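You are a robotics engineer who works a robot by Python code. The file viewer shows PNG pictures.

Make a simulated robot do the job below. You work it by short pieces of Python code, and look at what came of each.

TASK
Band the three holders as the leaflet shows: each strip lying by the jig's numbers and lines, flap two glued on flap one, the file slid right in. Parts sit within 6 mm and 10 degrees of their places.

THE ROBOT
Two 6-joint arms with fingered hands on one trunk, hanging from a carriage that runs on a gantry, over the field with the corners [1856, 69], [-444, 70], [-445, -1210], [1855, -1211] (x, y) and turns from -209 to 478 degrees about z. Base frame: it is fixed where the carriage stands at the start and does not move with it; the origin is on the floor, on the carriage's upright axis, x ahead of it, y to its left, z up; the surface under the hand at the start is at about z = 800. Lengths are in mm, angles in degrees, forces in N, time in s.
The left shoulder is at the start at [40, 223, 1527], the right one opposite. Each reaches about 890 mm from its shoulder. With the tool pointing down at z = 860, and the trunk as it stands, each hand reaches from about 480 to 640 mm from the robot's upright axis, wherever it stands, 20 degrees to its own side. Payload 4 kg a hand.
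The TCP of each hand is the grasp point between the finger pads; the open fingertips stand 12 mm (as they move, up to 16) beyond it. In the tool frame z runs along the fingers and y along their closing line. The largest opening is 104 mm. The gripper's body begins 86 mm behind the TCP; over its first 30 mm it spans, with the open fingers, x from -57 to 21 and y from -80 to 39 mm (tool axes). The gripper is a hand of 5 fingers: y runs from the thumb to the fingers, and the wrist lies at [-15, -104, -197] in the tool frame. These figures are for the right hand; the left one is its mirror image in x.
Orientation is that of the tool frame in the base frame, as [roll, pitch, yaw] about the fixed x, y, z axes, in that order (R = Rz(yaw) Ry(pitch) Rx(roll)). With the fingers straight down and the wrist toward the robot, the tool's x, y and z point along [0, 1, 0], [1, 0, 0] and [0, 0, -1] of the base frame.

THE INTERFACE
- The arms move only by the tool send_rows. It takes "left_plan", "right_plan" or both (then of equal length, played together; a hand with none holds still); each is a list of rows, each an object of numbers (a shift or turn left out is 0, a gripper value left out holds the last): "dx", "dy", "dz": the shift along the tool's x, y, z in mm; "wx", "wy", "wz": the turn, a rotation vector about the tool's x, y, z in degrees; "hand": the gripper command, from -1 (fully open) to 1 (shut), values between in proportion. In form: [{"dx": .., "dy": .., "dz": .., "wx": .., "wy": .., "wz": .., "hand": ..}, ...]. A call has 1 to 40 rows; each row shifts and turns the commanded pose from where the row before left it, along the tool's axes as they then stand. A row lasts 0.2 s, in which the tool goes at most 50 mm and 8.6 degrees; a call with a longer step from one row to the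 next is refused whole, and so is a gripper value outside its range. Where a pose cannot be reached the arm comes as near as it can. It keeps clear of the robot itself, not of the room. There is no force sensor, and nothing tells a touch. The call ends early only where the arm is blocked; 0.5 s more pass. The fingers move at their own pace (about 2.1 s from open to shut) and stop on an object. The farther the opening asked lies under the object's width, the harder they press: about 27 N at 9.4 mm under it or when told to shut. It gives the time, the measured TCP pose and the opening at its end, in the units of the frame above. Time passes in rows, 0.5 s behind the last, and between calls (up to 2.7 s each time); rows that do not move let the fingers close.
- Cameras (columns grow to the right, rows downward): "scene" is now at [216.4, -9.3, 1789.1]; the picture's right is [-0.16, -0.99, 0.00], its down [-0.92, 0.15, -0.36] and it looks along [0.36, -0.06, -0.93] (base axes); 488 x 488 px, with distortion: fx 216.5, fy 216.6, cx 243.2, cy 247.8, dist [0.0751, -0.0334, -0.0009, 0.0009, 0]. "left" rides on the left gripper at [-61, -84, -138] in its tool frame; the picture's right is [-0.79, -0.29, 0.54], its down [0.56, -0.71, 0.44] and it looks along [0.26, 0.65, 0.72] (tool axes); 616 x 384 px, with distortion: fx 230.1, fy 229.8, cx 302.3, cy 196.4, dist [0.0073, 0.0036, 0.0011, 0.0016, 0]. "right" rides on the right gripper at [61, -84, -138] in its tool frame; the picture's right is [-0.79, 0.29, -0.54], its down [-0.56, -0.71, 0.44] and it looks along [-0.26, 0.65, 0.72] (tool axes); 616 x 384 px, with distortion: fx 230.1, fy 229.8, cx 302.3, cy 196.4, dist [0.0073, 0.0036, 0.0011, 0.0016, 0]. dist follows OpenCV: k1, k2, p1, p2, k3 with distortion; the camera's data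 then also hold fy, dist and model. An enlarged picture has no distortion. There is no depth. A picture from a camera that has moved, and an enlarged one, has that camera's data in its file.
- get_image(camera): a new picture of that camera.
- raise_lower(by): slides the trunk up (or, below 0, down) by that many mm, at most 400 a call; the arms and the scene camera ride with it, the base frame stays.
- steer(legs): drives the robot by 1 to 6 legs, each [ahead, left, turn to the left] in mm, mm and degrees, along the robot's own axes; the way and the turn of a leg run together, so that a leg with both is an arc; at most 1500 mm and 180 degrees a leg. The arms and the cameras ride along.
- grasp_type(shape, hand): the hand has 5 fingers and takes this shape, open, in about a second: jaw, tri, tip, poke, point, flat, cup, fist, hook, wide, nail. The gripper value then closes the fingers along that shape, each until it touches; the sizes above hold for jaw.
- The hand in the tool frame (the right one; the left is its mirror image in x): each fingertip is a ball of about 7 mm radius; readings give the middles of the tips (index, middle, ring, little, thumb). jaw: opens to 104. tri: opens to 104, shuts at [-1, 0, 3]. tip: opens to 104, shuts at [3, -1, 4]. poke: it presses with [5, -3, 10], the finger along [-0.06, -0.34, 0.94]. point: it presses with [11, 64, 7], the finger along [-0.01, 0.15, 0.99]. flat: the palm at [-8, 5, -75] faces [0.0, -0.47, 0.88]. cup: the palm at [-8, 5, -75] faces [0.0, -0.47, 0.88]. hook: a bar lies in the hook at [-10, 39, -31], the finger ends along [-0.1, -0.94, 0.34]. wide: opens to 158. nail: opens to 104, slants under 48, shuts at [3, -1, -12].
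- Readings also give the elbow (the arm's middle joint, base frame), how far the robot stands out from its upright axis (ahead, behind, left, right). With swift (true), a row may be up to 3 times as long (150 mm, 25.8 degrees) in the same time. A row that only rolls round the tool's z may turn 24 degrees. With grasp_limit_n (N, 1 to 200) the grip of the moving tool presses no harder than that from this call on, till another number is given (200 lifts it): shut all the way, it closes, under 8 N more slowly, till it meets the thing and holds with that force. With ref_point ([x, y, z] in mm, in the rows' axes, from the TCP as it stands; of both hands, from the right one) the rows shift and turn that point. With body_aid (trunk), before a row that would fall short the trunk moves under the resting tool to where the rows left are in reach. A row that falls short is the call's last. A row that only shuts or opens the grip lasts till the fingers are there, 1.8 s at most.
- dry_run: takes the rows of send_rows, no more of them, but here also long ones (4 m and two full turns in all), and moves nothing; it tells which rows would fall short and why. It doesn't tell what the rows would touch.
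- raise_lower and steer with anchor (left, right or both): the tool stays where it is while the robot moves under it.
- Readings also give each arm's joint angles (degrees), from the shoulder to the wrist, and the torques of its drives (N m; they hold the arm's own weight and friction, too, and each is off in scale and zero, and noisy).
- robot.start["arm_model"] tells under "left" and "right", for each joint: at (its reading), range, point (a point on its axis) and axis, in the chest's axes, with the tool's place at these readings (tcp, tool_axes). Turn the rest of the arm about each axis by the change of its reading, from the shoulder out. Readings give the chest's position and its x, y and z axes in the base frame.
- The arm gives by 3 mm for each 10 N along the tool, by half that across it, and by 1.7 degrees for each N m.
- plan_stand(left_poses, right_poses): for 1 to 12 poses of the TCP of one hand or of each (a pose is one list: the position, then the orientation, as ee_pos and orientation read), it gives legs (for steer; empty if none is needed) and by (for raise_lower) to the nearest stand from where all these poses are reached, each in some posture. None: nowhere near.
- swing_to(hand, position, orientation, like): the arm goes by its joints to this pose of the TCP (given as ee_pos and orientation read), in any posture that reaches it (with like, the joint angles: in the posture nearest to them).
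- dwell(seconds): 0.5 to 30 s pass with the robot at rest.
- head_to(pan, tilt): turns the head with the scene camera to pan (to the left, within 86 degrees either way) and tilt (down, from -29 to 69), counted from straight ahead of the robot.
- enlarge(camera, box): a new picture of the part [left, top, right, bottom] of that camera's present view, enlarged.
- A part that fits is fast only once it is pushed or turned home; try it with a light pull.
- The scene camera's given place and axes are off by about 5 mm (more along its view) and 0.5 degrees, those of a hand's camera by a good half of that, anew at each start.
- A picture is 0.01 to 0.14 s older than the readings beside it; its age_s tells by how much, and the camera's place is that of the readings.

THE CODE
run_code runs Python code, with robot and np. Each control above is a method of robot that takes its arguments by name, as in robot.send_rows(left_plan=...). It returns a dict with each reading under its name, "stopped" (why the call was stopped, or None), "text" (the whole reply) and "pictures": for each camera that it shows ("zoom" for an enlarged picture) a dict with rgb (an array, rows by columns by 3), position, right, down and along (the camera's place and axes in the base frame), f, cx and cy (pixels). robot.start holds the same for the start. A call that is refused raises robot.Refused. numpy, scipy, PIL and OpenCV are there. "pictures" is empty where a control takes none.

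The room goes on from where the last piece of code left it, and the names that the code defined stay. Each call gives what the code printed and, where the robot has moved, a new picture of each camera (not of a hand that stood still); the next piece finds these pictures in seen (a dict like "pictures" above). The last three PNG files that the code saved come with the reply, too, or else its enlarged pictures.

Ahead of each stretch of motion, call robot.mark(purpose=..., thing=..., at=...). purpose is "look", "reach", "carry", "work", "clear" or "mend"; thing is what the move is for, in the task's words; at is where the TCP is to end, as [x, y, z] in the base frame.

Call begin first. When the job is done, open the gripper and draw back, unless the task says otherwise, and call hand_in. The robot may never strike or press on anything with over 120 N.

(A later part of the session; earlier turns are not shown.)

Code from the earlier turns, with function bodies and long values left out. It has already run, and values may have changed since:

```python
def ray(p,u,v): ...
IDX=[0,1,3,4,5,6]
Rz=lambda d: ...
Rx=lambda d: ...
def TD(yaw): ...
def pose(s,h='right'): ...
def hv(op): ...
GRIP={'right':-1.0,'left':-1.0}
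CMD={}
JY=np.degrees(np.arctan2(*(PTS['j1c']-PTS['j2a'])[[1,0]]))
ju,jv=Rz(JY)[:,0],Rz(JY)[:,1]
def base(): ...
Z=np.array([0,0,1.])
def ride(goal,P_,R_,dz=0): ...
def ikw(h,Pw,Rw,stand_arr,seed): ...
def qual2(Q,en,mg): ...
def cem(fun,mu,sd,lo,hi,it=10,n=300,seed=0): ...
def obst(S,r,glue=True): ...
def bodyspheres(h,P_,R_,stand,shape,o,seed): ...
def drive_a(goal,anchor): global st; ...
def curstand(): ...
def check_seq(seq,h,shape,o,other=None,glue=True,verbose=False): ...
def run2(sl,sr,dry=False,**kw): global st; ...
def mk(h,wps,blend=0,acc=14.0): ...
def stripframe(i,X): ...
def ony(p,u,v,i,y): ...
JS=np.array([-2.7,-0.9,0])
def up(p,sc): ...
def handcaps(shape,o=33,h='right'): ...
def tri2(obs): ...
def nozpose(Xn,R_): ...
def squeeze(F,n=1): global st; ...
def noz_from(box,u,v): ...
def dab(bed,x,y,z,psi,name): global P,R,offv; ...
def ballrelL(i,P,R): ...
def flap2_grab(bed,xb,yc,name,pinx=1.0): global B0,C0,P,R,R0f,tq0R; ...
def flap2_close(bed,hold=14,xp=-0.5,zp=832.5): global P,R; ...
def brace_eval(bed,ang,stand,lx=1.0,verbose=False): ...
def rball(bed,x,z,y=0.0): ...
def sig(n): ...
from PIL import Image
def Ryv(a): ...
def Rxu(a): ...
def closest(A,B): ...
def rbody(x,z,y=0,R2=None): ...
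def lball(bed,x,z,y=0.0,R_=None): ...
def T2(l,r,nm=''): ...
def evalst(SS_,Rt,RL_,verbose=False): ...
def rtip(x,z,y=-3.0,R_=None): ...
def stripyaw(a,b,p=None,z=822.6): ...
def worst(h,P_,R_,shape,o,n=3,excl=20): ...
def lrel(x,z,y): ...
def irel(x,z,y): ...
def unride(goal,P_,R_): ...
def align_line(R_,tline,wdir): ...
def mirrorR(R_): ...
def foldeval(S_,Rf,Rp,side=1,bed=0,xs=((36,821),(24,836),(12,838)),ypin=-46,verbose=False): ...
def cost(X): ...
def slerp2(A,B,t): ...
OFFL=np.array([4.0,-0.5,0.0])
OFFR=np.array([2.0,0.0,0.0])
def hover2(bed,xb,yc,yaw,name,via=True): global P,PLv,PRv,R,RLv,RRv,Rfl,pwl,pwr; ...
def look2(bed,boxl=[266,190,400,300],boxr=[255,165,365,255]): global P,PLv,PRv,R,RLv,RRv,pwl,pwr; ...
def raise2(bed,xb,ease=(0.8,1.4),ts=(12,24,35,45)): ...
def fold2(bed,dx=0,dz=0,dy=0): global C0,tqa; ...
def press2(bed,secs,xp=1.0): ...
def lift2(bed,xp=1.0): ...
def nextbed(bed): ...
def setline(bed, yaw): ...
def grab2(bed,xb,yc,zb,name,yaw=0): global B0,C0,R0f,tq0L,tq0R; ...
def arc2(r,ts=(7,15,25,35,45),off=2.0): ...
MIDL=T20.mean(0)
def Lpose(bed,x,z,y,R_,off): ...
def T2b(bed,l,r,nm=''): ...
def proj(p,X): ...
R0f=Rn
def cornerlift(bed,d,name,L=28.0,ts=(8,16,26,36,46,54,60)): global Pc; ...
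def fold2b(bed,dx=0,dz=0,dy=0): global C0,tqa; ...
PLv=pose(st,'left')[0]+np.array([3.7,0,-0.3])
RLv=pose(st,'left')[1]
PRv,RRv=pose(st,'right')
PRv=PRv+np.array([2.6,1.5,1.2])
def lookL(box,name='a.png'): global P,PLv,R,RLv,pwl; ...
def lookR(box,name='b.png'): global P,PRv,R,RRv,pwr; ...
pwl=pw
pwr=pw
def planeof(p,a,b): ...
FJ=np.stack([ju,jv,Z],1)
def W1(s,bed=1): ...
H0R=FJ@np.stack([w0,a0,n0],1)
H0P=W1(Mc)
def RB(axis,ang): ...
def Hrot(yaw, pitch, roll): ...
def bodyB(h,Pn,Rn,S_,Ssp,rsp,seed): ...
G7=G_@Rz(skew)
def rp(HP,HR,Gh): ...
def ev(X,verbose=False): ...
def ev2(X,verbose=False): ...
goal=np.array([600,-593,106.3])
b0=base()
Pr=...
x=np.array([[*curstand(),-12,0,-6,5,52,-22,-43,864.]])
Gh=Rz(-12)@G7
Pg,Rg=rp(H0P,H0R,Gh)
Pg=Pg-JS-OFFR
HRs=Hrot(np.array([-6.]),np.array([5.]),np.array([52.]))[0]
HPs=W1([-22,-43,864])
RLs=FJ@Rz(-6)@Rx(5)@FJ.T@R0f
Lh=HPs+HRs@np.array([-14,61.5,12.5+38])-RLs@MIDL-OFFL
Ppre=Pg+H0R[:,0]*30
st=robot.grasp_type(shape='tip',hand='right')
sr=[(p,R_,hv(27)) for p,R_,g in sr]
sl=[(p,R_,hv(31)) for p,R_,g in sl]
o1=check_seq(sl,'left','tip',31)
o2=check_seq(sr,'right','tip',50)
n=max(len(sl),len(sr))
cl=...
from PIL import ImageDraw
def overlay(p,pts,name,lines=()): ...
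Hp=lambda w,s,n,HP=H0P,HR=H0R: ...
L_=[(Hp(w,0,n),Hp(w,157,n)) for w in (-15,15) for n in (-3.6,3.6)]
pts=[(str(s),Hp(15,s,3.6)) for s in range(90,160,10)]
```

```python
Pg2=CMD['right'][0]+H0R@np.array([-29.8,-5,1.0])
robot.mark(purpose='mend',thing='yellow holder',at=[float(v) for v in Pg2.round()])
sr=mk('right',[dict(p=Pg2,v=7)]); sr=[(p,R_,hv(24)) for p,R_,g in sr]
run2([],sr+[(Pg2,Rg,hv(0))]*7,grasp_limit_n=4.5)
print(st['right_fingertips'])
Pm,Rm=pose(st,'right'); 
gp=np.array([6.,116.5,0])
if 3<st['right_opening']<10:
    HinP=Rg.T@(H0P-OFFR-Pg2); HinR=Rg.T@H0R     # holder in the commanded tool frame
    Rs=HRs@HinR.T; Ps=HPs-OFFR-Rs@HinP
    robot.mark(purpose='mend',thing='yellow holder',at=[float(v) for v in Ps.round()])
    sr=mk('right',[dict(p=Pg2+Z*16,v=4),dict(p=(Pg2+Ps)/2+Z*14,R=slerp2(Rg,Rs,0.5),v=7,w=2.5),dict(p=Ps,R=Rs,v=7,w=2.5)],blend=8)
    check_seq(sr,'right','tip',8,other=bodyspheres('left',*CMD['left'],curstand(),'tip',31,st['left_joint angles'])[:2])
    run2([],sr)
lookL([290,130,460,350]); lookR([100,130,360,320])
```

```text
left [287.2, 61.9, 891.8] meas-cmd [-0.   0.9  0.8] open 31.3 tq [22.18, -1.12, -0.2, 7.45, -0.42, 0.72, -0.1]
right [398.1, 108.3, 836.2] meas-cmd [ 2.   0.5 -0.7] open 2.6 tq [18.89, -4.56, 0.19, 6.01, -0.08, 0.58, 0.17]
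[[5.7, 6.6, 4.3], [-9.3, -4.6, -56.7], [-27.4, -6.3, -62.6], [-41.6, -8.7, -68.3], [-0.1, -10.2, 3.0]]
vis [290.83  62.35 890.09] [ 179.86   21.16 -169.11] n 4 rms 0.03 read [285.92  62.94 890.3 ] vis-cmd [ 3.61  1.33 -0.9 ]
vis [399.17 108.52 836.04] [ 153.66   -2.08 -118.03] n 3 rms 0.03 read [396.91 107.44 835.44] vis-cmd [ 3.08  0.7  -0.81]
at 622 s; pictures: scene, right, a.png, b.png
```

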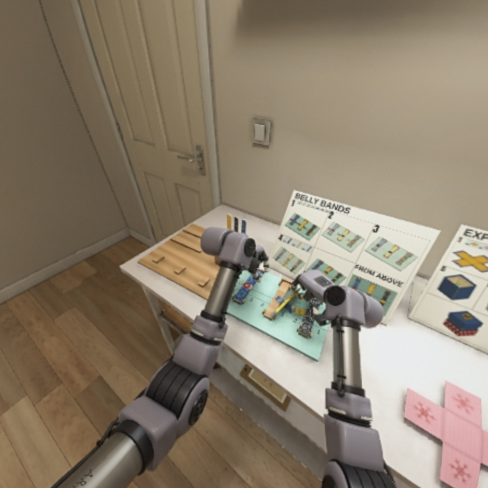

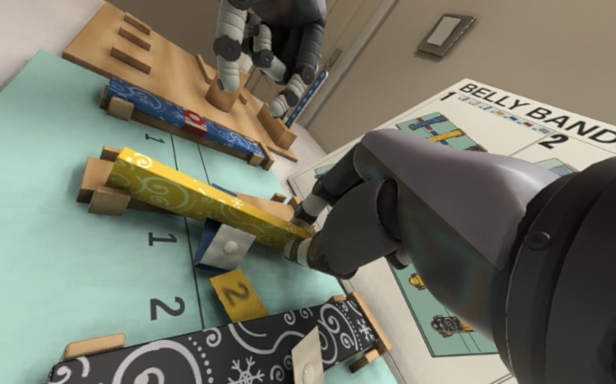

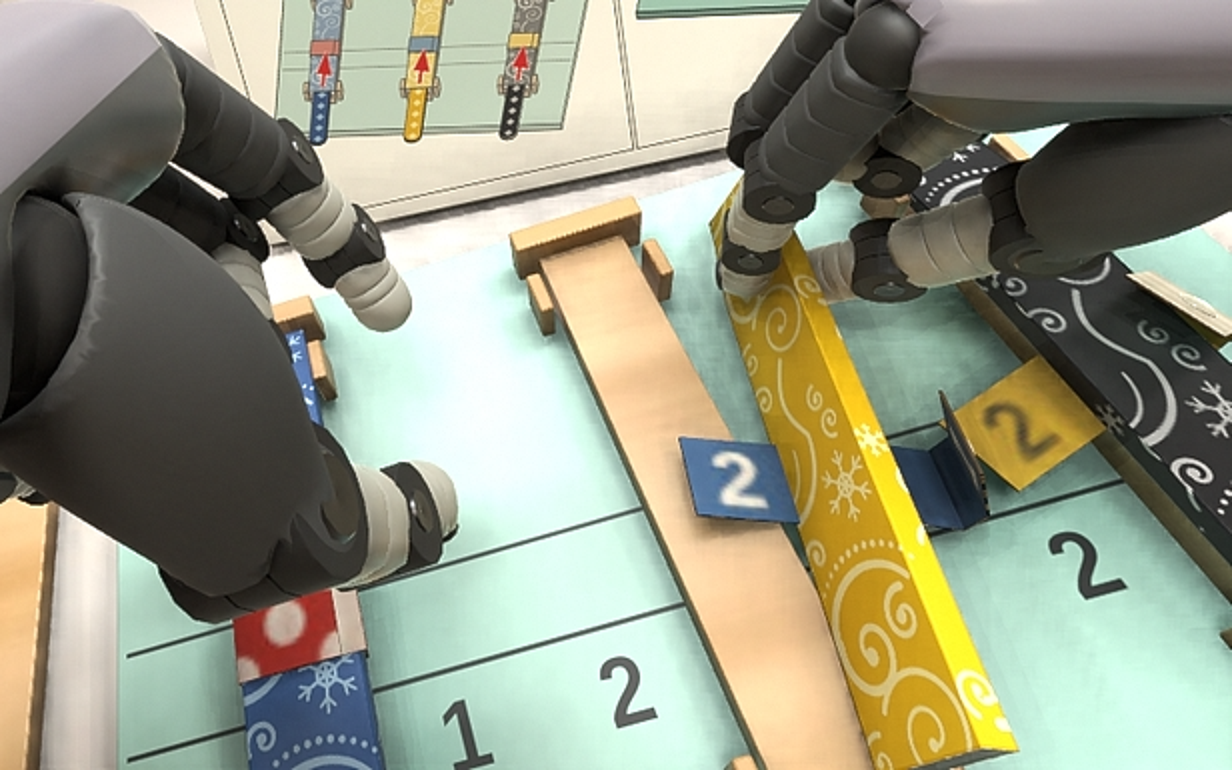

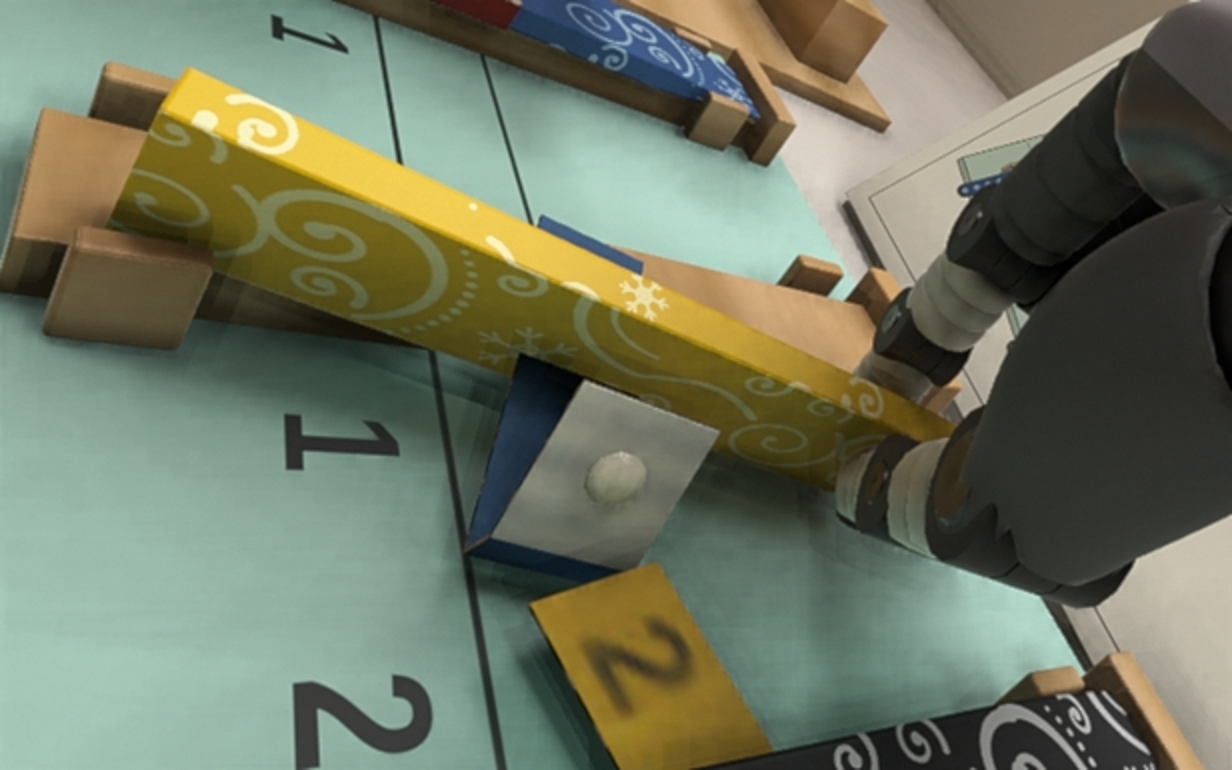

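```python
HinP=Rg.T@(H0P-OFFR-Pg2); HinR=Rg.T@H0R
Rs=HRs@HinR.T; Ps=HPs-OFFR-Rs@HinP
robot.mark(purpose='mend',thing='yellow holder',at=[float(v) for v in Ps.round()])
sr=mk('right',[dict(p=Pg2+Z*16,v=4),dict(p=(Pg2+Ps)/2+Z*14,R=slerp2(Rg,Rs,0.5),v=7,w=2.5),dict(p=Ps,R=Rs,v=7,w=2.5)],blend=8)
check_seq(sr,'right','tip',8,other=bodyspheres('left',*CMD['left'],curstand(),'tip',31,st['left_joint angles'])[:2])
run2([],sr)
lookL([290,130,460,350]); lookR([100,130,360,320])
```

```text
min qual 9 obst 4 other 40
left [287.1, 61.9, 891.8] meas-cmd [-0.1  0.9  0.8] open 31.3 tq [22.46, -1.2, -0.06, 7.08, -0.33, 0.69, -0.03]
right [348.6, 118.5, 884.6] meas-cmd [-0.7  1.2  2.4] open 2.6 tq [18.87, -3.89, 0.29, 6.8, 0.29, 0.58, 0.14]
vis [290.71  62.38 890.15] [ 179.86   21.15 -169.09] n 5 rms 0.04 read [285.79  62.95 890.31] vis-cmd [ 3.48  1.36 -0.84]
vis [350.55 118.29 882.91] [ 138.44    2.43 -112.25] n 2 rms 0.02 read [347.92 118.91 882.26] vis-cmd [1.26 1.03 0.71]
at 625 s; pictures: scene, right, a.png, b.png
```

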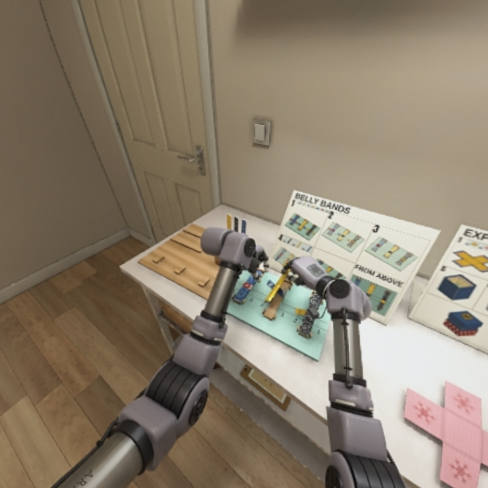

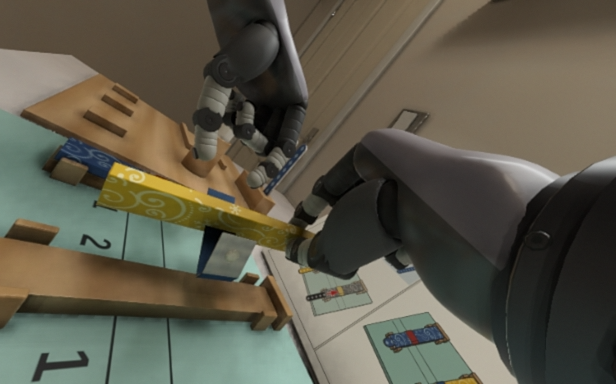

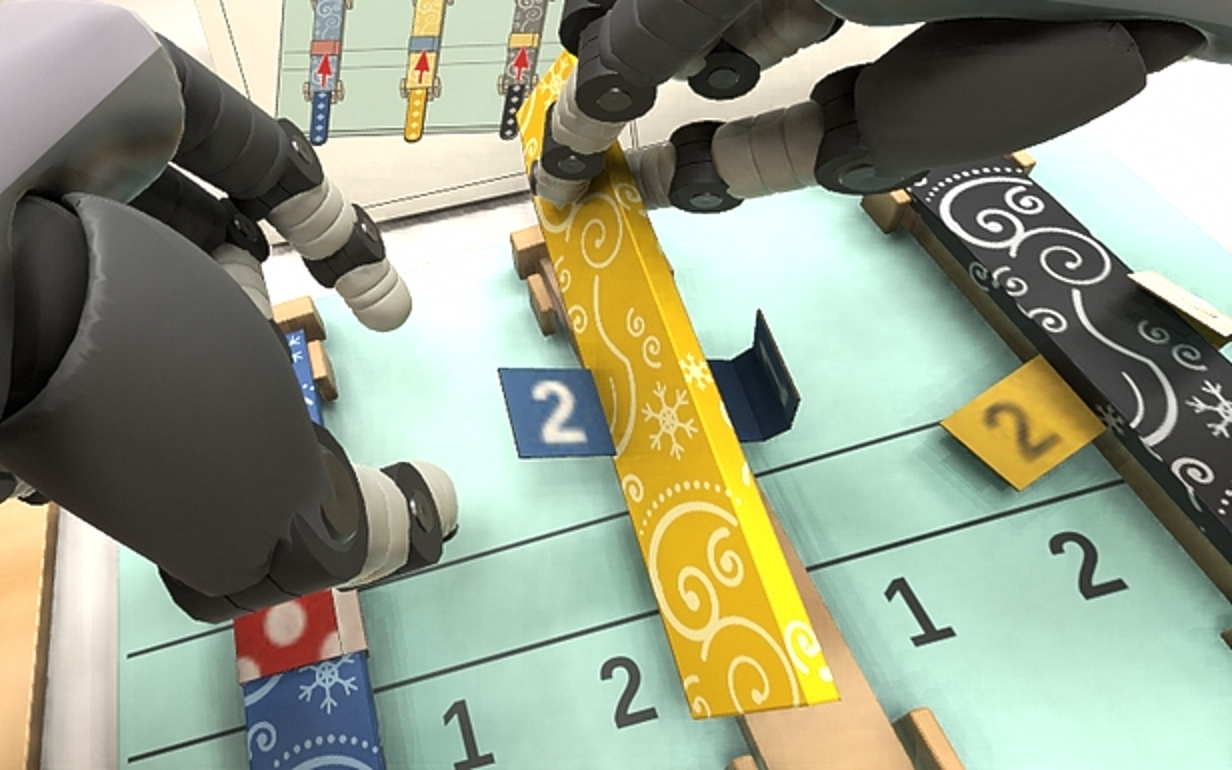

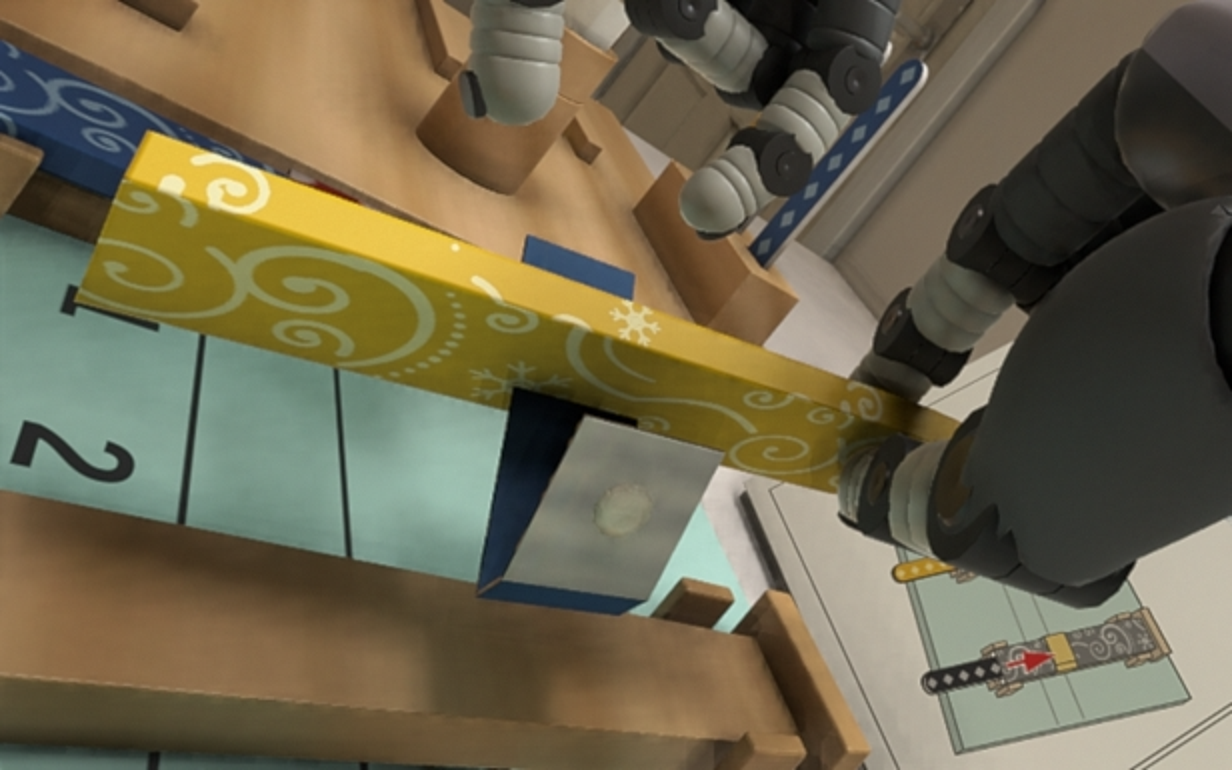

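```python
E1=T2b(1,(519,457),(528,236),'end front'); E2=T2b(1,(499,368),(633,274),'end rear')
TRm=T2b(1,(803,706),(148,131),'TR'); BRm=T2b(1,(841,700),(128,184),'BR')
Af=T2b(1,(762,441),(478,595),'A front'); Bf=T2b(1,(793,425),(499,579),'B front'); Tf=T2b(1,(799,398),(584,416),'tip front'); Tr=T2b(1,(760,311),(723,452),'tip rear')
o1,n1=planeof(pwl,(803,706),(615,190)); o2,n2=planeof(pwr,(148,131),(850,385)); ax=np.cross(n1,n2); ax/=np.linalg.norm(ax); ax*=np.sign(ax@jv); axs=FJ.T@ax; print('axis',axs,np.degrees(np.arcsin(axs[2])))
def onray_at(p,uv,X0,dist):
    o,d=ray(p,uv[0]/2,uv[1]/2); d=np.array(d)/np.linalg.norm(d); b=d@(np.array(o)-X0); c=np.sum((np.array(o)-X0)**2)-dist**2
    return [stripframe(1,o+d*(-b+s*np.sqrt(max(b*b-c,0)))).round(1) for s in (-1,1)]
print('TL',onray_at(pwl,(693,718),W1(TRm),30))
def onplane(p,uv,X0,n):
    o,d=ray(p,uv[0]/2,uv[1]/2); return o+d*((X0-o)@n)/(d@n)
e=W1(E2)-W1(E1); e/=np.linalg.norm(e); print('edge dir',FJ.T@e)
F1=stripframe(1,onplane(pwl,(615,455),W1(E1),e)); F2=stripframe(1,onplane(pwl,(592,370),W1(E2),e)); print(F1,F2,np.linalg.norm(F1-E1),np.linalg.norm(F2-E2))
F1=stripframe(1,onplane(pwl,(615,455),W1(E1),ax)); F2=stripframe(1,onplane(pwl,(592,370),W1(E2),ax)); print(F1,F2,np.linalg.norm(F1-E1),np.linalg.norm(F2-E2))
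print(onray_at(pwl,(615,455),W1(E1),25),onray_at(pwl,(592,370),W1(E2),25))
print(ballrelL(1,PLv,RLv))
for k in (0,4): print(proj(pwr,PLv+RLv@np.array(st['left_fingertips'][k]))*2)
```

```text
end front [-44.5  10.8 870.8] [0.11, 0.11]
end rear [-42.4  30.8 874.1] [0.02, 0.02]
TR [-13.7 -45.1 872.9] [0.06, 0.06]
BR [ -6.5 -45.  869.5] [0.43, 0.43]
A front [ 13.    9.9 842.7] [0.25, 0.25]
B front [ 18.2   8.  850.2] [0.5, 0.5]
tip front [ 13.6   5.2 873.1] [0.01, 0.01]
tip rear [ 15.5  25.3 876.2] [0.27, 0.27]
axis [0.1  0.99 0.14] 7.893004460055008
TL [array([-34.4, -45. , 894.6]), array([-27.8, -40. , 847. ])]
edge dir [0.11 0.98 0.16]
[-22.92  10.84 856.54] [-20.56  30.67 860.57] 25.92356029709567 25.705919481630666
[-23.04  10.57 857.22] [-20.64  30.46 860.98] 25.45756942562701 25.42584863373053
[array([-28. ,  -0.5, 885.8]), array([-23.2,  10.3, 857.9])] [array([-25.6,  17.3, 886.9]), array([-20.8,  30.1, 861.6])]
[[-63.14  46.68 889.31]
 [-65.48   0.74 887.56]]
[[709.61 202.58]]
[[511.99  88.7 ]]
at 625 s; pictures: none, as the robot has not moved
```

```python
TL18=np.array([[-7.2,15.3,3.4],[0,-18.2,3.1]]); uL=(TL18[0]-TL18[1])/np.linalg.norm(TL18[0]-TL18[1]); MID18=TL18[0]-uL*16.1
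ed=FJ@np.array([0.105,0.983,0.15]); RLp=align_line(RLs,uL,ed)
Xp=W1([-32.0,20.7,865.2]); offL=np.array([3.6,1.0,-0.8])
Pp_=Xp-RLp@MID18-offL
robot.mark(purpose='mend',thing='blue strip',at=[float(v) for v in Pp_.round()])
sl=mk('left',[dict(p=Pp_,R=RLp,v=8)]); sl=[(p,R_,hv(30)) for p,R_,g in sl]
check_seq(sl,'left','tip',30,other=bodyspheres('right',*CMD['right'],curstand(),'tip',6,st['right_joint angles'])[:2])
run2(sl,[])
lookL([280,190,390,290]); lookR([170,160,300,260])
print(ballrelL(1,PLv,RLv),st['left_fingertips'])
for k in (0,4): print(proj(pwr,PLv+RLv@np.array(st['left_fingertips'][k]))*2)
for X in (E1,E2,F1,F2,TRm): print(proj(pwl,W1(X))*2,proj(pwr,W1(X))*2)
```

```text
min qual 20 obst 27 other 15
left [319.4, 61.7, 866.6] meas-cmd [-0.   0.6 -1. ] open 30.2 tq [20.79, -2.89, -0.06, 7.4, -0.45, 0.71, 0.0]
right [349.1, 118.2, 884.1] meas-cmd [-0.2  0.9  1.9] open 2.6 tq [19.05, -4.67, 0.21, 6.62, 0.25, 0.58, 0.15]
vis [323.25  61.67 865.43] [ 175.46   22.09 -170.68] n 4 rms 0.06 read [318.45  63.9  865.39] vis-cmd [ 3.82  0.57 -2.15]
vis [348.78 118.31 881.01] [ 138.47    2.38 -112.25] n 1 rms 0.00 read [348.14 119.   881.97] vis-cmd [-0.51  1.06 -1.19]
[[-30.71  41.91 865.92]
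 [-33.43  -2.88 860.42]] [[-7.0, 21.1, 4.0], [9.9, -3.8, -47.2], [25.7, -8.7, -56.8], [41.5, -9.0, -62.2], [0.4, -23.5, 3.4]]
[[699.68 450.89]]
[[231.53 295.24]]
[[324.05 483.11]] [[425.66 208.8 ]]
[[303.58 281.22]] [[627.34 282.11]]
[[576.83 493.41]] [[375.75 451.29]]
[[542.92 298.07]] [[602.25 510.86]]
[[ 900.28 1067.24]] [[-298.86    2.88]]
at 626 s; pictures: scene, left, a.png, b.png
```

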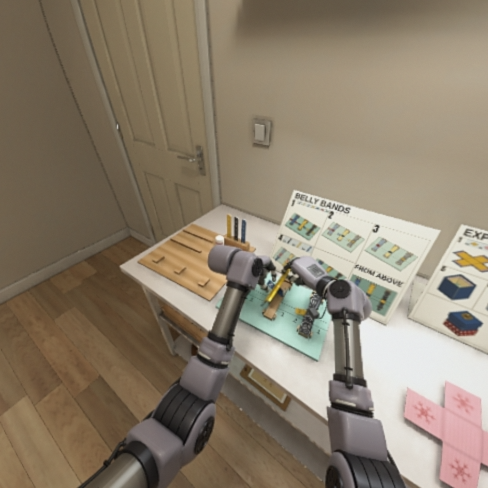

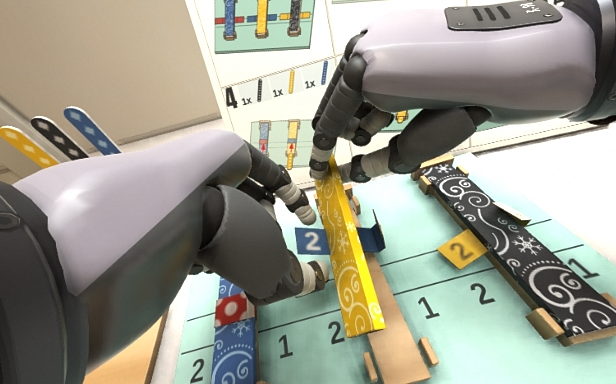

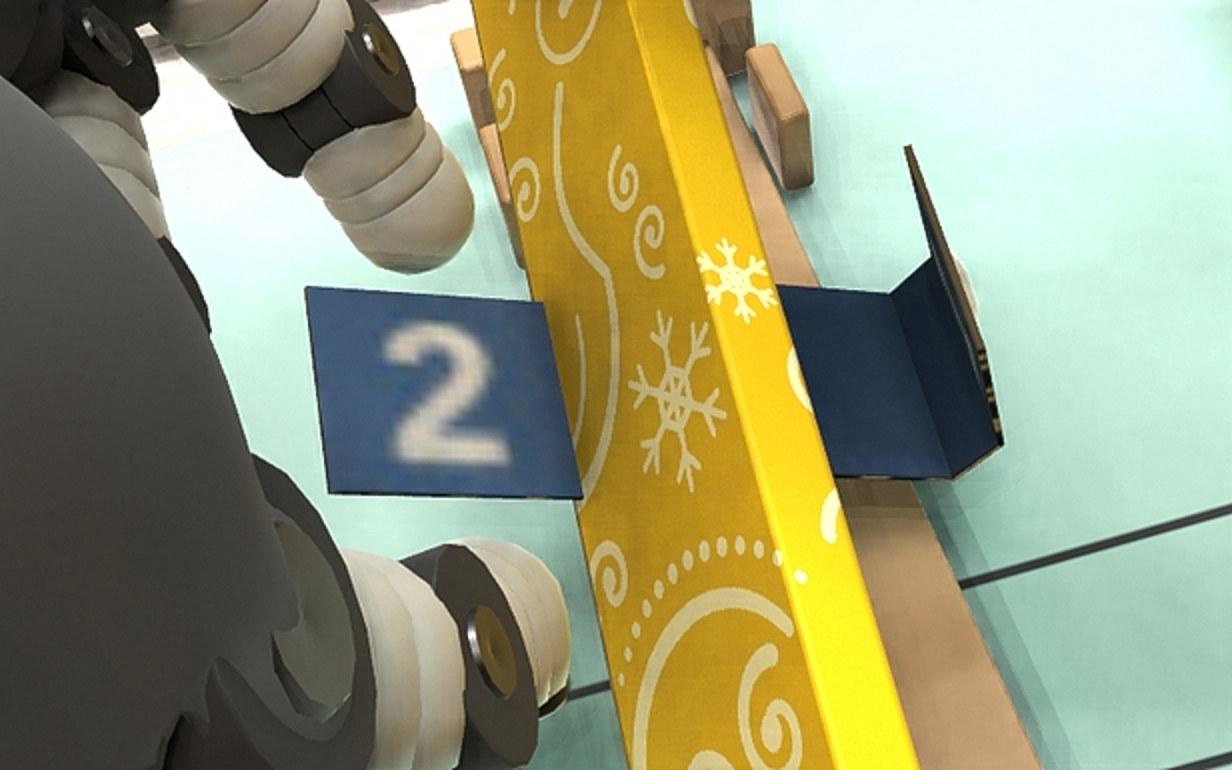

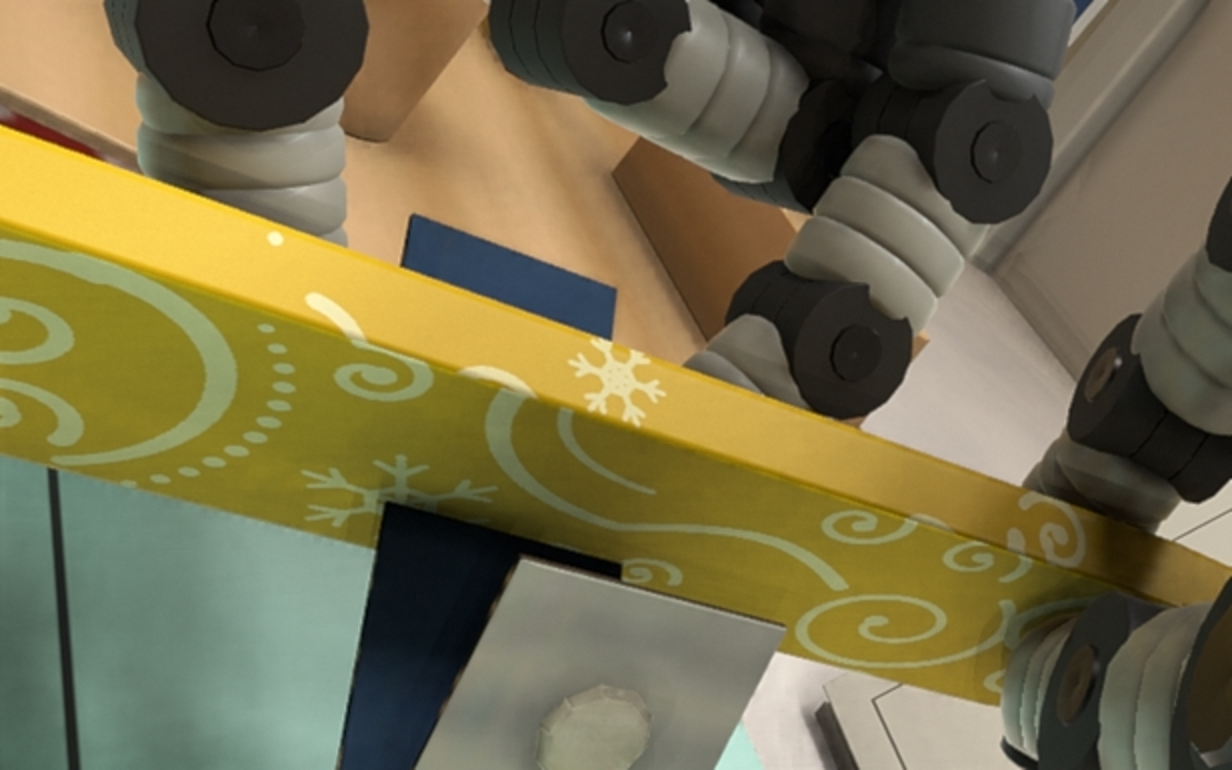

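```python
dP=np.array([350.77,118.38,882.62])-PRv; pwr['position']=pwr['position']+dP; PRv=PRv+dP
E1=T2b(1,(330,492),(413,214),'end front'); E2=T2b(1,(306,287),(616,288),'end rear')
e=W1(E2)-W1(E1); e/=np.linalg.norm(e); print(FJ.T@e)
F1=stripframe(1,onplane(pwl,(582,498),W1(E1),e)); F2=stripframe(1,onplane(pwl,(543,303),W1(E2),e)); print(F1,F2,np.linalg.norm(F1-E1),np.linalg.norm(F2-E2))
F1b=onray_at(pwl,(582,498),W1(E1),25.5)[1]; F2b=onray_at(pwl,(543,303),W1(E2),25.5)[1]; print(F1b,F2b)
Fm=(F1+F2+F1b+F2b)/4; Em=(E1+E2)/2; dv=(Em-Fm)/np.linalg.norm(Em-Fm); es=FJ.T@e; nf=np.cross(es,dv); nf/=np.linalg.norm(nf); print(dv,nf)
for T_ in TL18:
    b=stripframe(1,PLv+RLv@T_)-Fm; print('along',b@dv,'edge',b@es,'normal',b@nf)
```

```text
end front [-44.1  10.3 870.7] [0.43, 0.43]
end rear [-42.2  30.7 873.9] [0.42, 0.42]
[0.09 0.98 0.15]
[-22.68  10.58 856.12] [-20.75  30.97 859.44] 25.94429417320324 25.88261486282345
[-22.7  10.1 856.9] [-20.8  30.5 860.1]
[-0.83 -0.    0.55] [ 0.54 -0.18  0.82]
along 11.440079007209079 edge 15.764556884264275 normal -0.7706189910767116
along 11.68797444680076 edge -18.498282012015736 normal -0.7468069849264515
at 626 s; pictures: none, as the robot has not moved
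```

```python
Pq=CMD['left'][0]+FJ@(nf*0.9+es*0.7); axw=FJ@np.array([0.098,0.985,0.142])
robot.mark(purpose='mend',thing='blue strip',at=[float(v) for v in (Pq-axw*80).round()])
run2([(Pq,RLp,hv(10))]*6,[],grasp_limit_n=3)
print(st['left_fingertips'])
if st['left_opening']>13:
    run2(mk('left',[dict(p=Pq-axw*25,v=3)]),[])
lookL([280,170,390,290]); lookR([100,130,330,300]); print(st['left_fingertips'])
```

```text
left [320.4, 62.0, 868.2] meas-cmd [ 0.5  0.3 -0.2] open 15.3 tq [21.09, -2.4, -0.09, 7.3, -0.44, 0.71, -0.02]
right [348.9, 118.3, 884.1] meas-cmd [-0.4  1.   1.9] open 2.9 tq [19.37, -4.44, 0.58, 6.51, 0.19, 0.6, 0.15]
[[-7.5, 14.5, 4.2], [10.2, -3.2, -52.5], [26.5, -6.9, -59.7], [42.4, -9.8, -65.9], [0.1, -16.4, 2.9]]
left [320.7, 38.1, 863.6] meas-cmd [ 0.9  1.2 -1.3] open 8.8 tq [19.93, -3.24, -0.13, 7.1, -0.36, 0.77, -0.05]
right [350.0, 118.0, 883.6] meas-cmd [0.7 0.7 1.4] open 3.3 tq [19.08, -4.97, 0.11, 6.32, 0.23, 0.55, 0.15]
vis [323.86  38.45 863.88] [ 175.46   22.09 -170.65] n 6 rms 0.07 read [319.3   37.87 863.66] vis-cmd [ 4.04  1.52 -1.  ]
vis [351.42 118.07 882.51] [ 138.36    2.42 -112.24] n 2 rms 0.03 read [348.4  117.98 883.1 ] vis-cmd [2.13 0.82 0.31]
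[[-7.5, 11.3, 4.8], [10.3, -3.5, -46.8], [26.4, -6.8, -56.7], [41.7, -9.8, -61.4], [-0.8, -12.4, 2.1]]
at 630 s; pictures: scene, left, a.png, b.png
```

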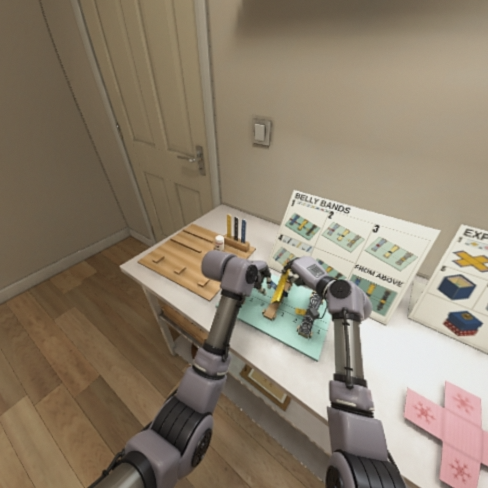

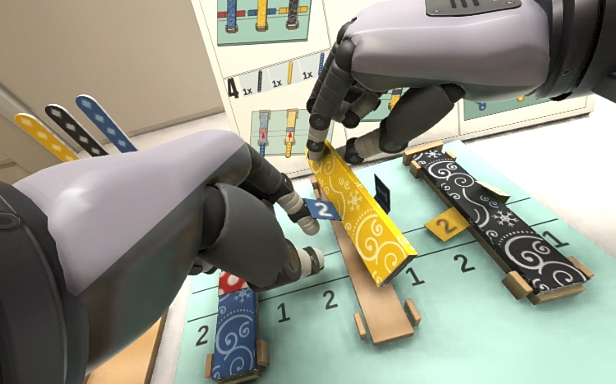

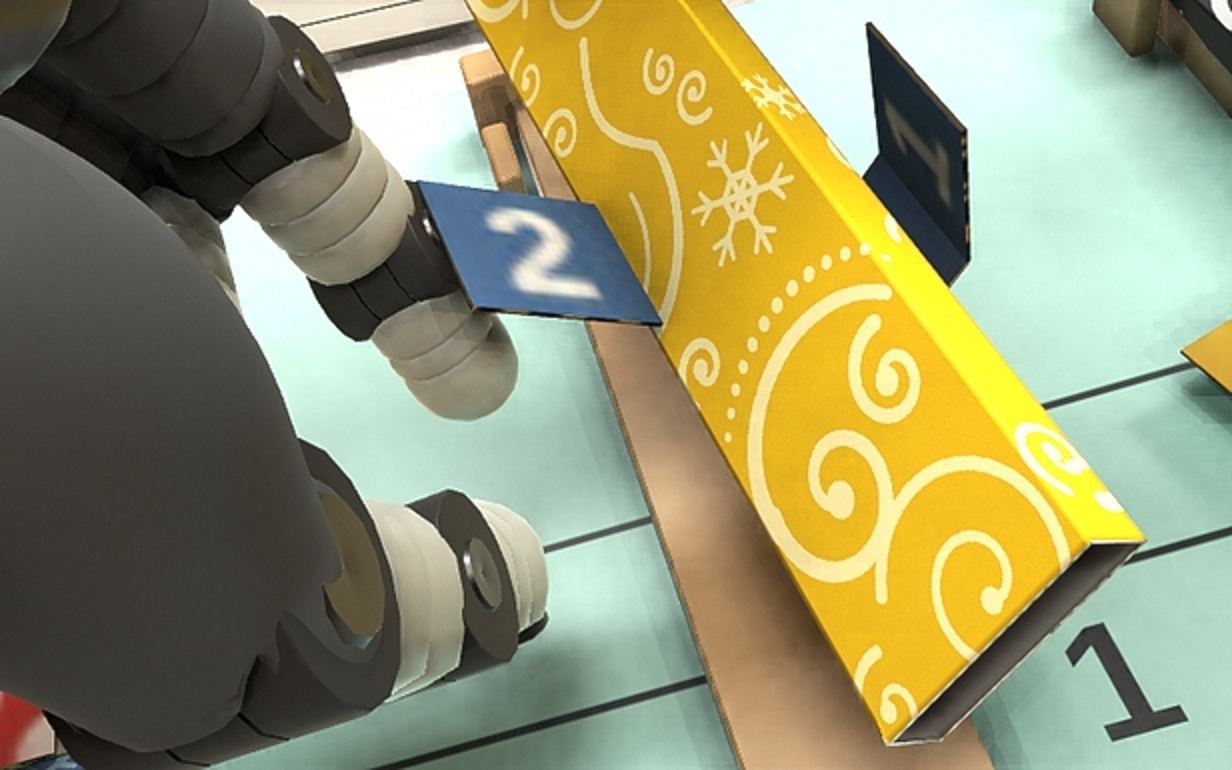

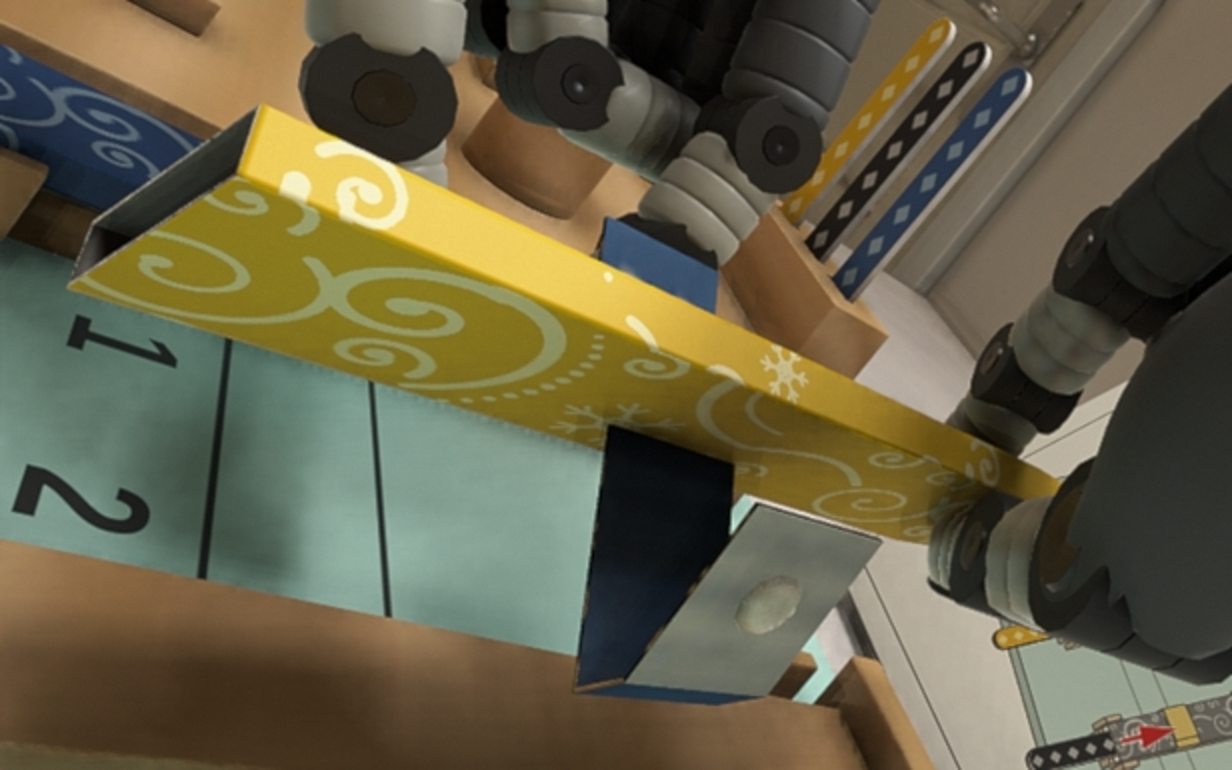

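```python
M={}
for nm,l,r in [('TL',(891,741),(93,222)),('TR',(1088,542),(260,106)),('BR',(1145,541),(238,175)),('BL',(940,742),(69,287)),('E1',(472,308),(606,217)),('E2',(417,181),(718,265)),('B',(968,260),(627,680)),('T1',(966,129),(753,504)),('T2',(869,23),(881,540))]: M[nm]=T2b(1,l,r,nm)
o1,n1=planeof(pwl,(1088,542),(680,0)); o2,n2=planeof(pwr,(260,106),(950,425)); ax=np.cross(n1,n2); ax/=np.linalg.norm(ax); ax*=np.sign(ax@jv); a1=FJ.T@ax
w1=(M['TR']+M['BR']-M['TL']-M['BL'])/2; print(w1,w1@a1); w1-=a1*(a1@w1); w1/=np.linalg.norm(w1); n1=np.cross(w1,a1)
H1P=W1(sum(M[k] for k in ('TL','TR','BR','BL'))/4); H1R=FJ@np.stack([w1,a1,n1],1)
print('axis',a1,'w',w1,'n',n1)
for k in (0,4): print(H1R.T@(PRv+RRv@np.array(st['right_fingertips'][k])-H1P))
print('rear corner',stripframe(1,H1P+H1R@np.array([-15,157,0])),'upper',stripframe(1,H1P+H1R@np.array([15,157,0])))
for k in ('E1','E2','B','T1'): print(k,H1R.T@(W1(M[k])-H1P))
print(H1R.T@(onplane(pwl,(663,324),H1P+H1R[:,2]*3.6,H1R[:,2])-H1P),H1R.T@(onplane(pwl,(595,205),H1P+H1R[:,2]*3.6,H1R[:,2])-H1P))
print(H1R.T@(onplane(pwr,(608,425),H1P-H1R[:,2]*3.6,H1R[:,2])-H1P),H1R.T@(onplane(pwr,(733,463),H1P-H1R[:,2]*3.6,H1R[:,2])-H1P))
```

```text
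TL [ -3.2 -47.1 867.1] [0.07, 0.07]
TR [ 14.1 -44.5 890.3] [0.07, 0.07]
BR [ 19.6 -43.9 886.5] [0.13, 0.13]
BL [  1.7 -46.5 862.7] [0.18, 0.18]
E1 [-29.1   2.2 883.1] [0.08, 0.08]
E2 [-31.3  21.9 884.1] [0.19, 0.19]
B [ 30.2   9.3 856.5] [0.2, 0.2]
T1 [ 28.8   8.9 880.3] [0.13, 0.13]
T2 [ 26.2  29.7 880.1] [0.16, 0.16]
[17.55  2.59 23.5 ] 0.16291624465749366
axis [-0.12  0.99 -0.01] w [0.6  0.08 0.8 ] n [-0.79 -0.09  0.6 ]
[  2.39 118.21   8.42]
[  3.03 115.89  -8.46]
rear corner [-20.24 109.03 863.01] upper [ -2.34 111.5  886.96]
E1 [-13.04  51.89  28.93]
E2 [-11.89  71.7   29.48]
B [  1.64  51.84 -34.77]
T1 [ 19.78  51.39 -19.21]
[-12.8   51.39   3.6 ] [-12.69  72.04   3.6 ]
[-7.02 52.15 -3.6 ] [-6.31 72.55 -3.6 ]
at 630 s; pictures: none, as the robot has not moved
```

```python
Pc_,Rc_=CMD['right']; offR=PRv-Pc_
HinP=Rc_.T@(H1P-PRv); HinR=Rc_.T@H1R
def Rpose(low,yaw=0,pitch=0,roll=53,ref=(-15,0,-3.6),off=np.array([2.2,0.8,0.3])):
    HR=Hrot(np.array([yaw*1.]),np.array([pitch*1.]),np.array([roll*1.]))[0]; HP=W1(low)-HR@np.array(ref,float)
    Rn=HR@HinR.T; return HP-off-Rn@HinP,Rn
Pa,Ra=Rpose([9,-139,832]); Pb,Rb=Rpose([9,-139,822]); Pe,Re=Rpose([9,-67,822]); Pf,Rf_=Rpose([9,-55,823],pitch=5)
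F2box=np.array([W1([110+x,y,z]) +JS for x,z in ((15,831),(5,838),(-4,845)) for y in (-11,0,9)])
for P_,R_ in ((Pa,Ra),(Pb,Rb),(Pe,Re),(Pf,Rf_)):
    B=bodyspheres('right',P_,R_,curstand(),'tip',5,st['right_joint angles']); print(P_.round(),B[2].round(),worst('right',P_,R_,'tip',5,n=2,excl=30),closest(B,(F2box,np.ones(9)))[0])
Lw=W1([-72,-30,884])-R0f@MIDL-OFFL
sl=mk('left',[dict(p=CMD['left'][0]-ju*26-Z*1,v=7),dict(p=Lw,R=R0f,v=12,w=3)],blend=8); sl=[(p,R_,hv(20)) for p,R_,g in sl]
sr=[(Pc_,Rc_,GRIP['right'])]*3+mk('right',[dict(p=Pa+Z*22+jv*8,R=Ra,v=10,w=2),dict(p=Pa,v=5)],blend=10)
o1=check_seq(sl,'left','tip',20); o2=check_seq(sr,'right','tip',5); print(len(sl),len(sr))
print(closest(bodyspheres('left',Lw,R0f,curstand(),'tip',20,st['left_joint angles']),bodyspheres('right',Pb,Rb,curstand(),'tip',5,st['right_joint angles'])))
```

```text
[380.  27. 853.] [ 29. -23.   0.  90.  29. -58. -49.] (-54, [(20, [156.0, -41.0, 856.0], np.float64(13.0)), (22, [193.0, -71.0, 873.0], np.float64(20.0))]) 46.4
[380.  27. 843.] [ 28. -23.   0.  89.  30. -57. -50.] (-53, [(13, [193.0, -71.0, 863.0], np.float64(20.0)), (13, [156.0, -41.0, 846.0], np.float64(13.0))]) 39.3
[373.  98. 843.] [ 41. -17.   0.  69.  39. -49. -52.] (1, [(12, [193.0, 1.0, 863.0], np.float64(20.0)), (13, [156.0, 31.0, 846.0], np.float64(13.0))]) 7.9
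[372. 108. 854.] [ 41. -17.   0.  69.  41. -47. -58.] (2, [(19, [193.0, 9.0, 870.0], np.float64(20.0)), (19, [156.0, 41.0, 855.0], np.float64(13.0))]) 12.5
min qual 13 obst 29 other 999
min qual -54 obst 4 other 999
8 17
(np.float64(69.6), array([ 37., -10., 883.]), np.float64(7.5), array([120., -24., 864.]), np.float64(10.0))
at 630 s; pictures: none, as the robot has not moved
```

```python
Pacr=W1([0,-20,830])+JS; Racr=TD(85+JY)
posesR=[(Pc_,Rc_),(Pb,Rb),(Pe,Re),(Pf,Rf_),(Pacr,Racr)]
posesL=[(Lw,R0f)]
def evs(X,verbose=False):
    n=len(X); S_=np.c_[X,np.full(n,curstand()[3])]; out=[]; qs=[]
    for h,PS,sd in (('right',posesR,st['right_joint angles']),('left',posesL,st['left_joint angles'])):
        for P_,R_ in PS:
            Q,en,mg=ikw(h,np.tile(P_,(n,1)),np.tile(R_,(n,1,1)),S_,sd); out.append(qual2(Q,en,mg)); qs.append(Q[0,IDX].round())
    if verbose: print(np.round(out).T,qs)
    return np.min(out,0)-0.01*np.hypot(X[:,0]-base()[0],X[:,1]-base()[1])-0.05*np.abs(X[:,2]-base()[2])
b=cem(evs,[520,-640,106],[50,30,8],[300,-760,80],[650,-560,130],it=10,n=200); print(b); evs(b[1][None],True)
posesL=[]
b=cem(evs,[520,-640,106],[50,30,8],[300,-760,80],[650,-560,130],it=10,n=200); print(b); evs(b[1][None],True)
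```

```text
(np.float64(6.337247905120278), array([ 620.  , -624.07,  117.29]))
[[22.  7. 26. 27.  7.  7.]] [array([ 48.,  -2.,  66.,  50., -52., -49.]), array([ 27., -10.,  95.,  32., -53., -39.]), array([ 38.,  -4.,  77.,  41., -47., -44.]), array([ 38.,  -4.,  76.,  43., -45., -49.]), array([ 60., -11.,  51.,  24., -89., -50.]), array([ 61., -18.,  54.,   6., -82.,  12.])]
(np.float64(15.199533611697328), array([ 649.67, -620.78,  125.42]))
[[30. 18. 33. 30. 17.]] [array([ 44.,   5.,  74.,  48., -51., -42.]), array([ 24.,  -4.,  99.,  29., -50., -31.]), array([ 34.,   2.,  83.,  38., -45., -36.]), array([ 34.,   3.,  82.,  40., -42., -41.]), array([ 56.,  -5.,  61.,  25., -91., -45.])]
at 630 s; pictures: none, as the robot has not moved
```

```python
goal=np.array([612,-628,118.]); Sg=np.r_[goal,curstand()[3]]
Rw=Ryv(-8)@R0f; Lw=W1([-74,-55,882])-Rw@MIDL-OFFL
print([round(bodyspheres('left',Lw,Rw,S_,'tip',20,st['left_joint angles'])[3]) for S_ in (curstand(),Sg)],worst('left',Lw,Rw,'tip',20,n=1))
posesL=[(Lw,Rw)]; evs(goal[None],True)
robot.mark(purpose='mend',thing='blue strip',at=[float(v) for v in Lw.round()])
sl=mk('left',[dict(p=CMD['left'][0]-ju*26-Z*1,v=7),dict(p=Lw,R=Rw,v=14,w=3)],blend=8); sl=[(p,R_,hv(20)) for p,R_,g in sl]
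o1=check_seq(sl,'left','tip',20); assert o1[:,-3].min()>3 and o1[:,-2].min()>5
run2(sl,[])
robot.mark(purpose='mend',thing='yellow holder',at=[float(v) for v in Pb.round()])
drive_a(goal,'both'); print(st['left_ee_pos'],curstand())
lookL([300,100,440,300]); lookR([100,130,330,300])
```

```text
[10, 10] (10, [(49, [30.0, -31.0, 888.0], np.float64(7.5))])
[[23. 11. 29. 30.  9. 10.]] [array([ 48.,  -0.,  67.,  51., -53., -49.]), array([ 26.,  -8.,  96.,  34., -53., -38.]), array([ 37.,  -2.,  78.,  42., -48., -43.]), array([ 38.,  -2.,  77.,  45., -45., -48.]), array([ 59., -10.,  53.,  25., -90., -50.]), array([ 57., -17.,  62.,  13., -86.,  14.])]
min qual 10 obst 29 other 999
left [285.4, -15.3, 883.0] meas-cmd [1.2 0.9 0.1] open 16.7 tq [20.02, -0.46, 0.26, 6.35, -0.17, 0.61, -0.05]
right [350.3, 118.0, 883.4] meas-cmd [1.  0.7 1.2] open 3.3 tq [19.11, -4.67, 0.39, 6.79, 0.2, 0.55, 0.18]
base [ 613.7 -623.8  118.4] None [345.0, 116.4, 883.2] [47.2, -0.2, 0.0, 68.2, 50.6, -53.3, -48.1]
[280.9, -17.7, 884.3] [ 611.  -624.9  118.4 1111.6]
vis [284.31 -16.23 882.84] [-172.65   27.95 -159.75] n 4 rms 0.07 read [281.37 -15.58 883.12] vis-cmd [ 3.41  1.47 -1.46]
vis [346.46 116.47 882.23] [ 138.65    2.19 -111.77] n 2 rms 0.02 read [344.1  115.75 881.46] vis-cmd [ 1.46  0.07 -0.97]
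at 635 s; pictures: scene, right, left, a.png, b.png
```

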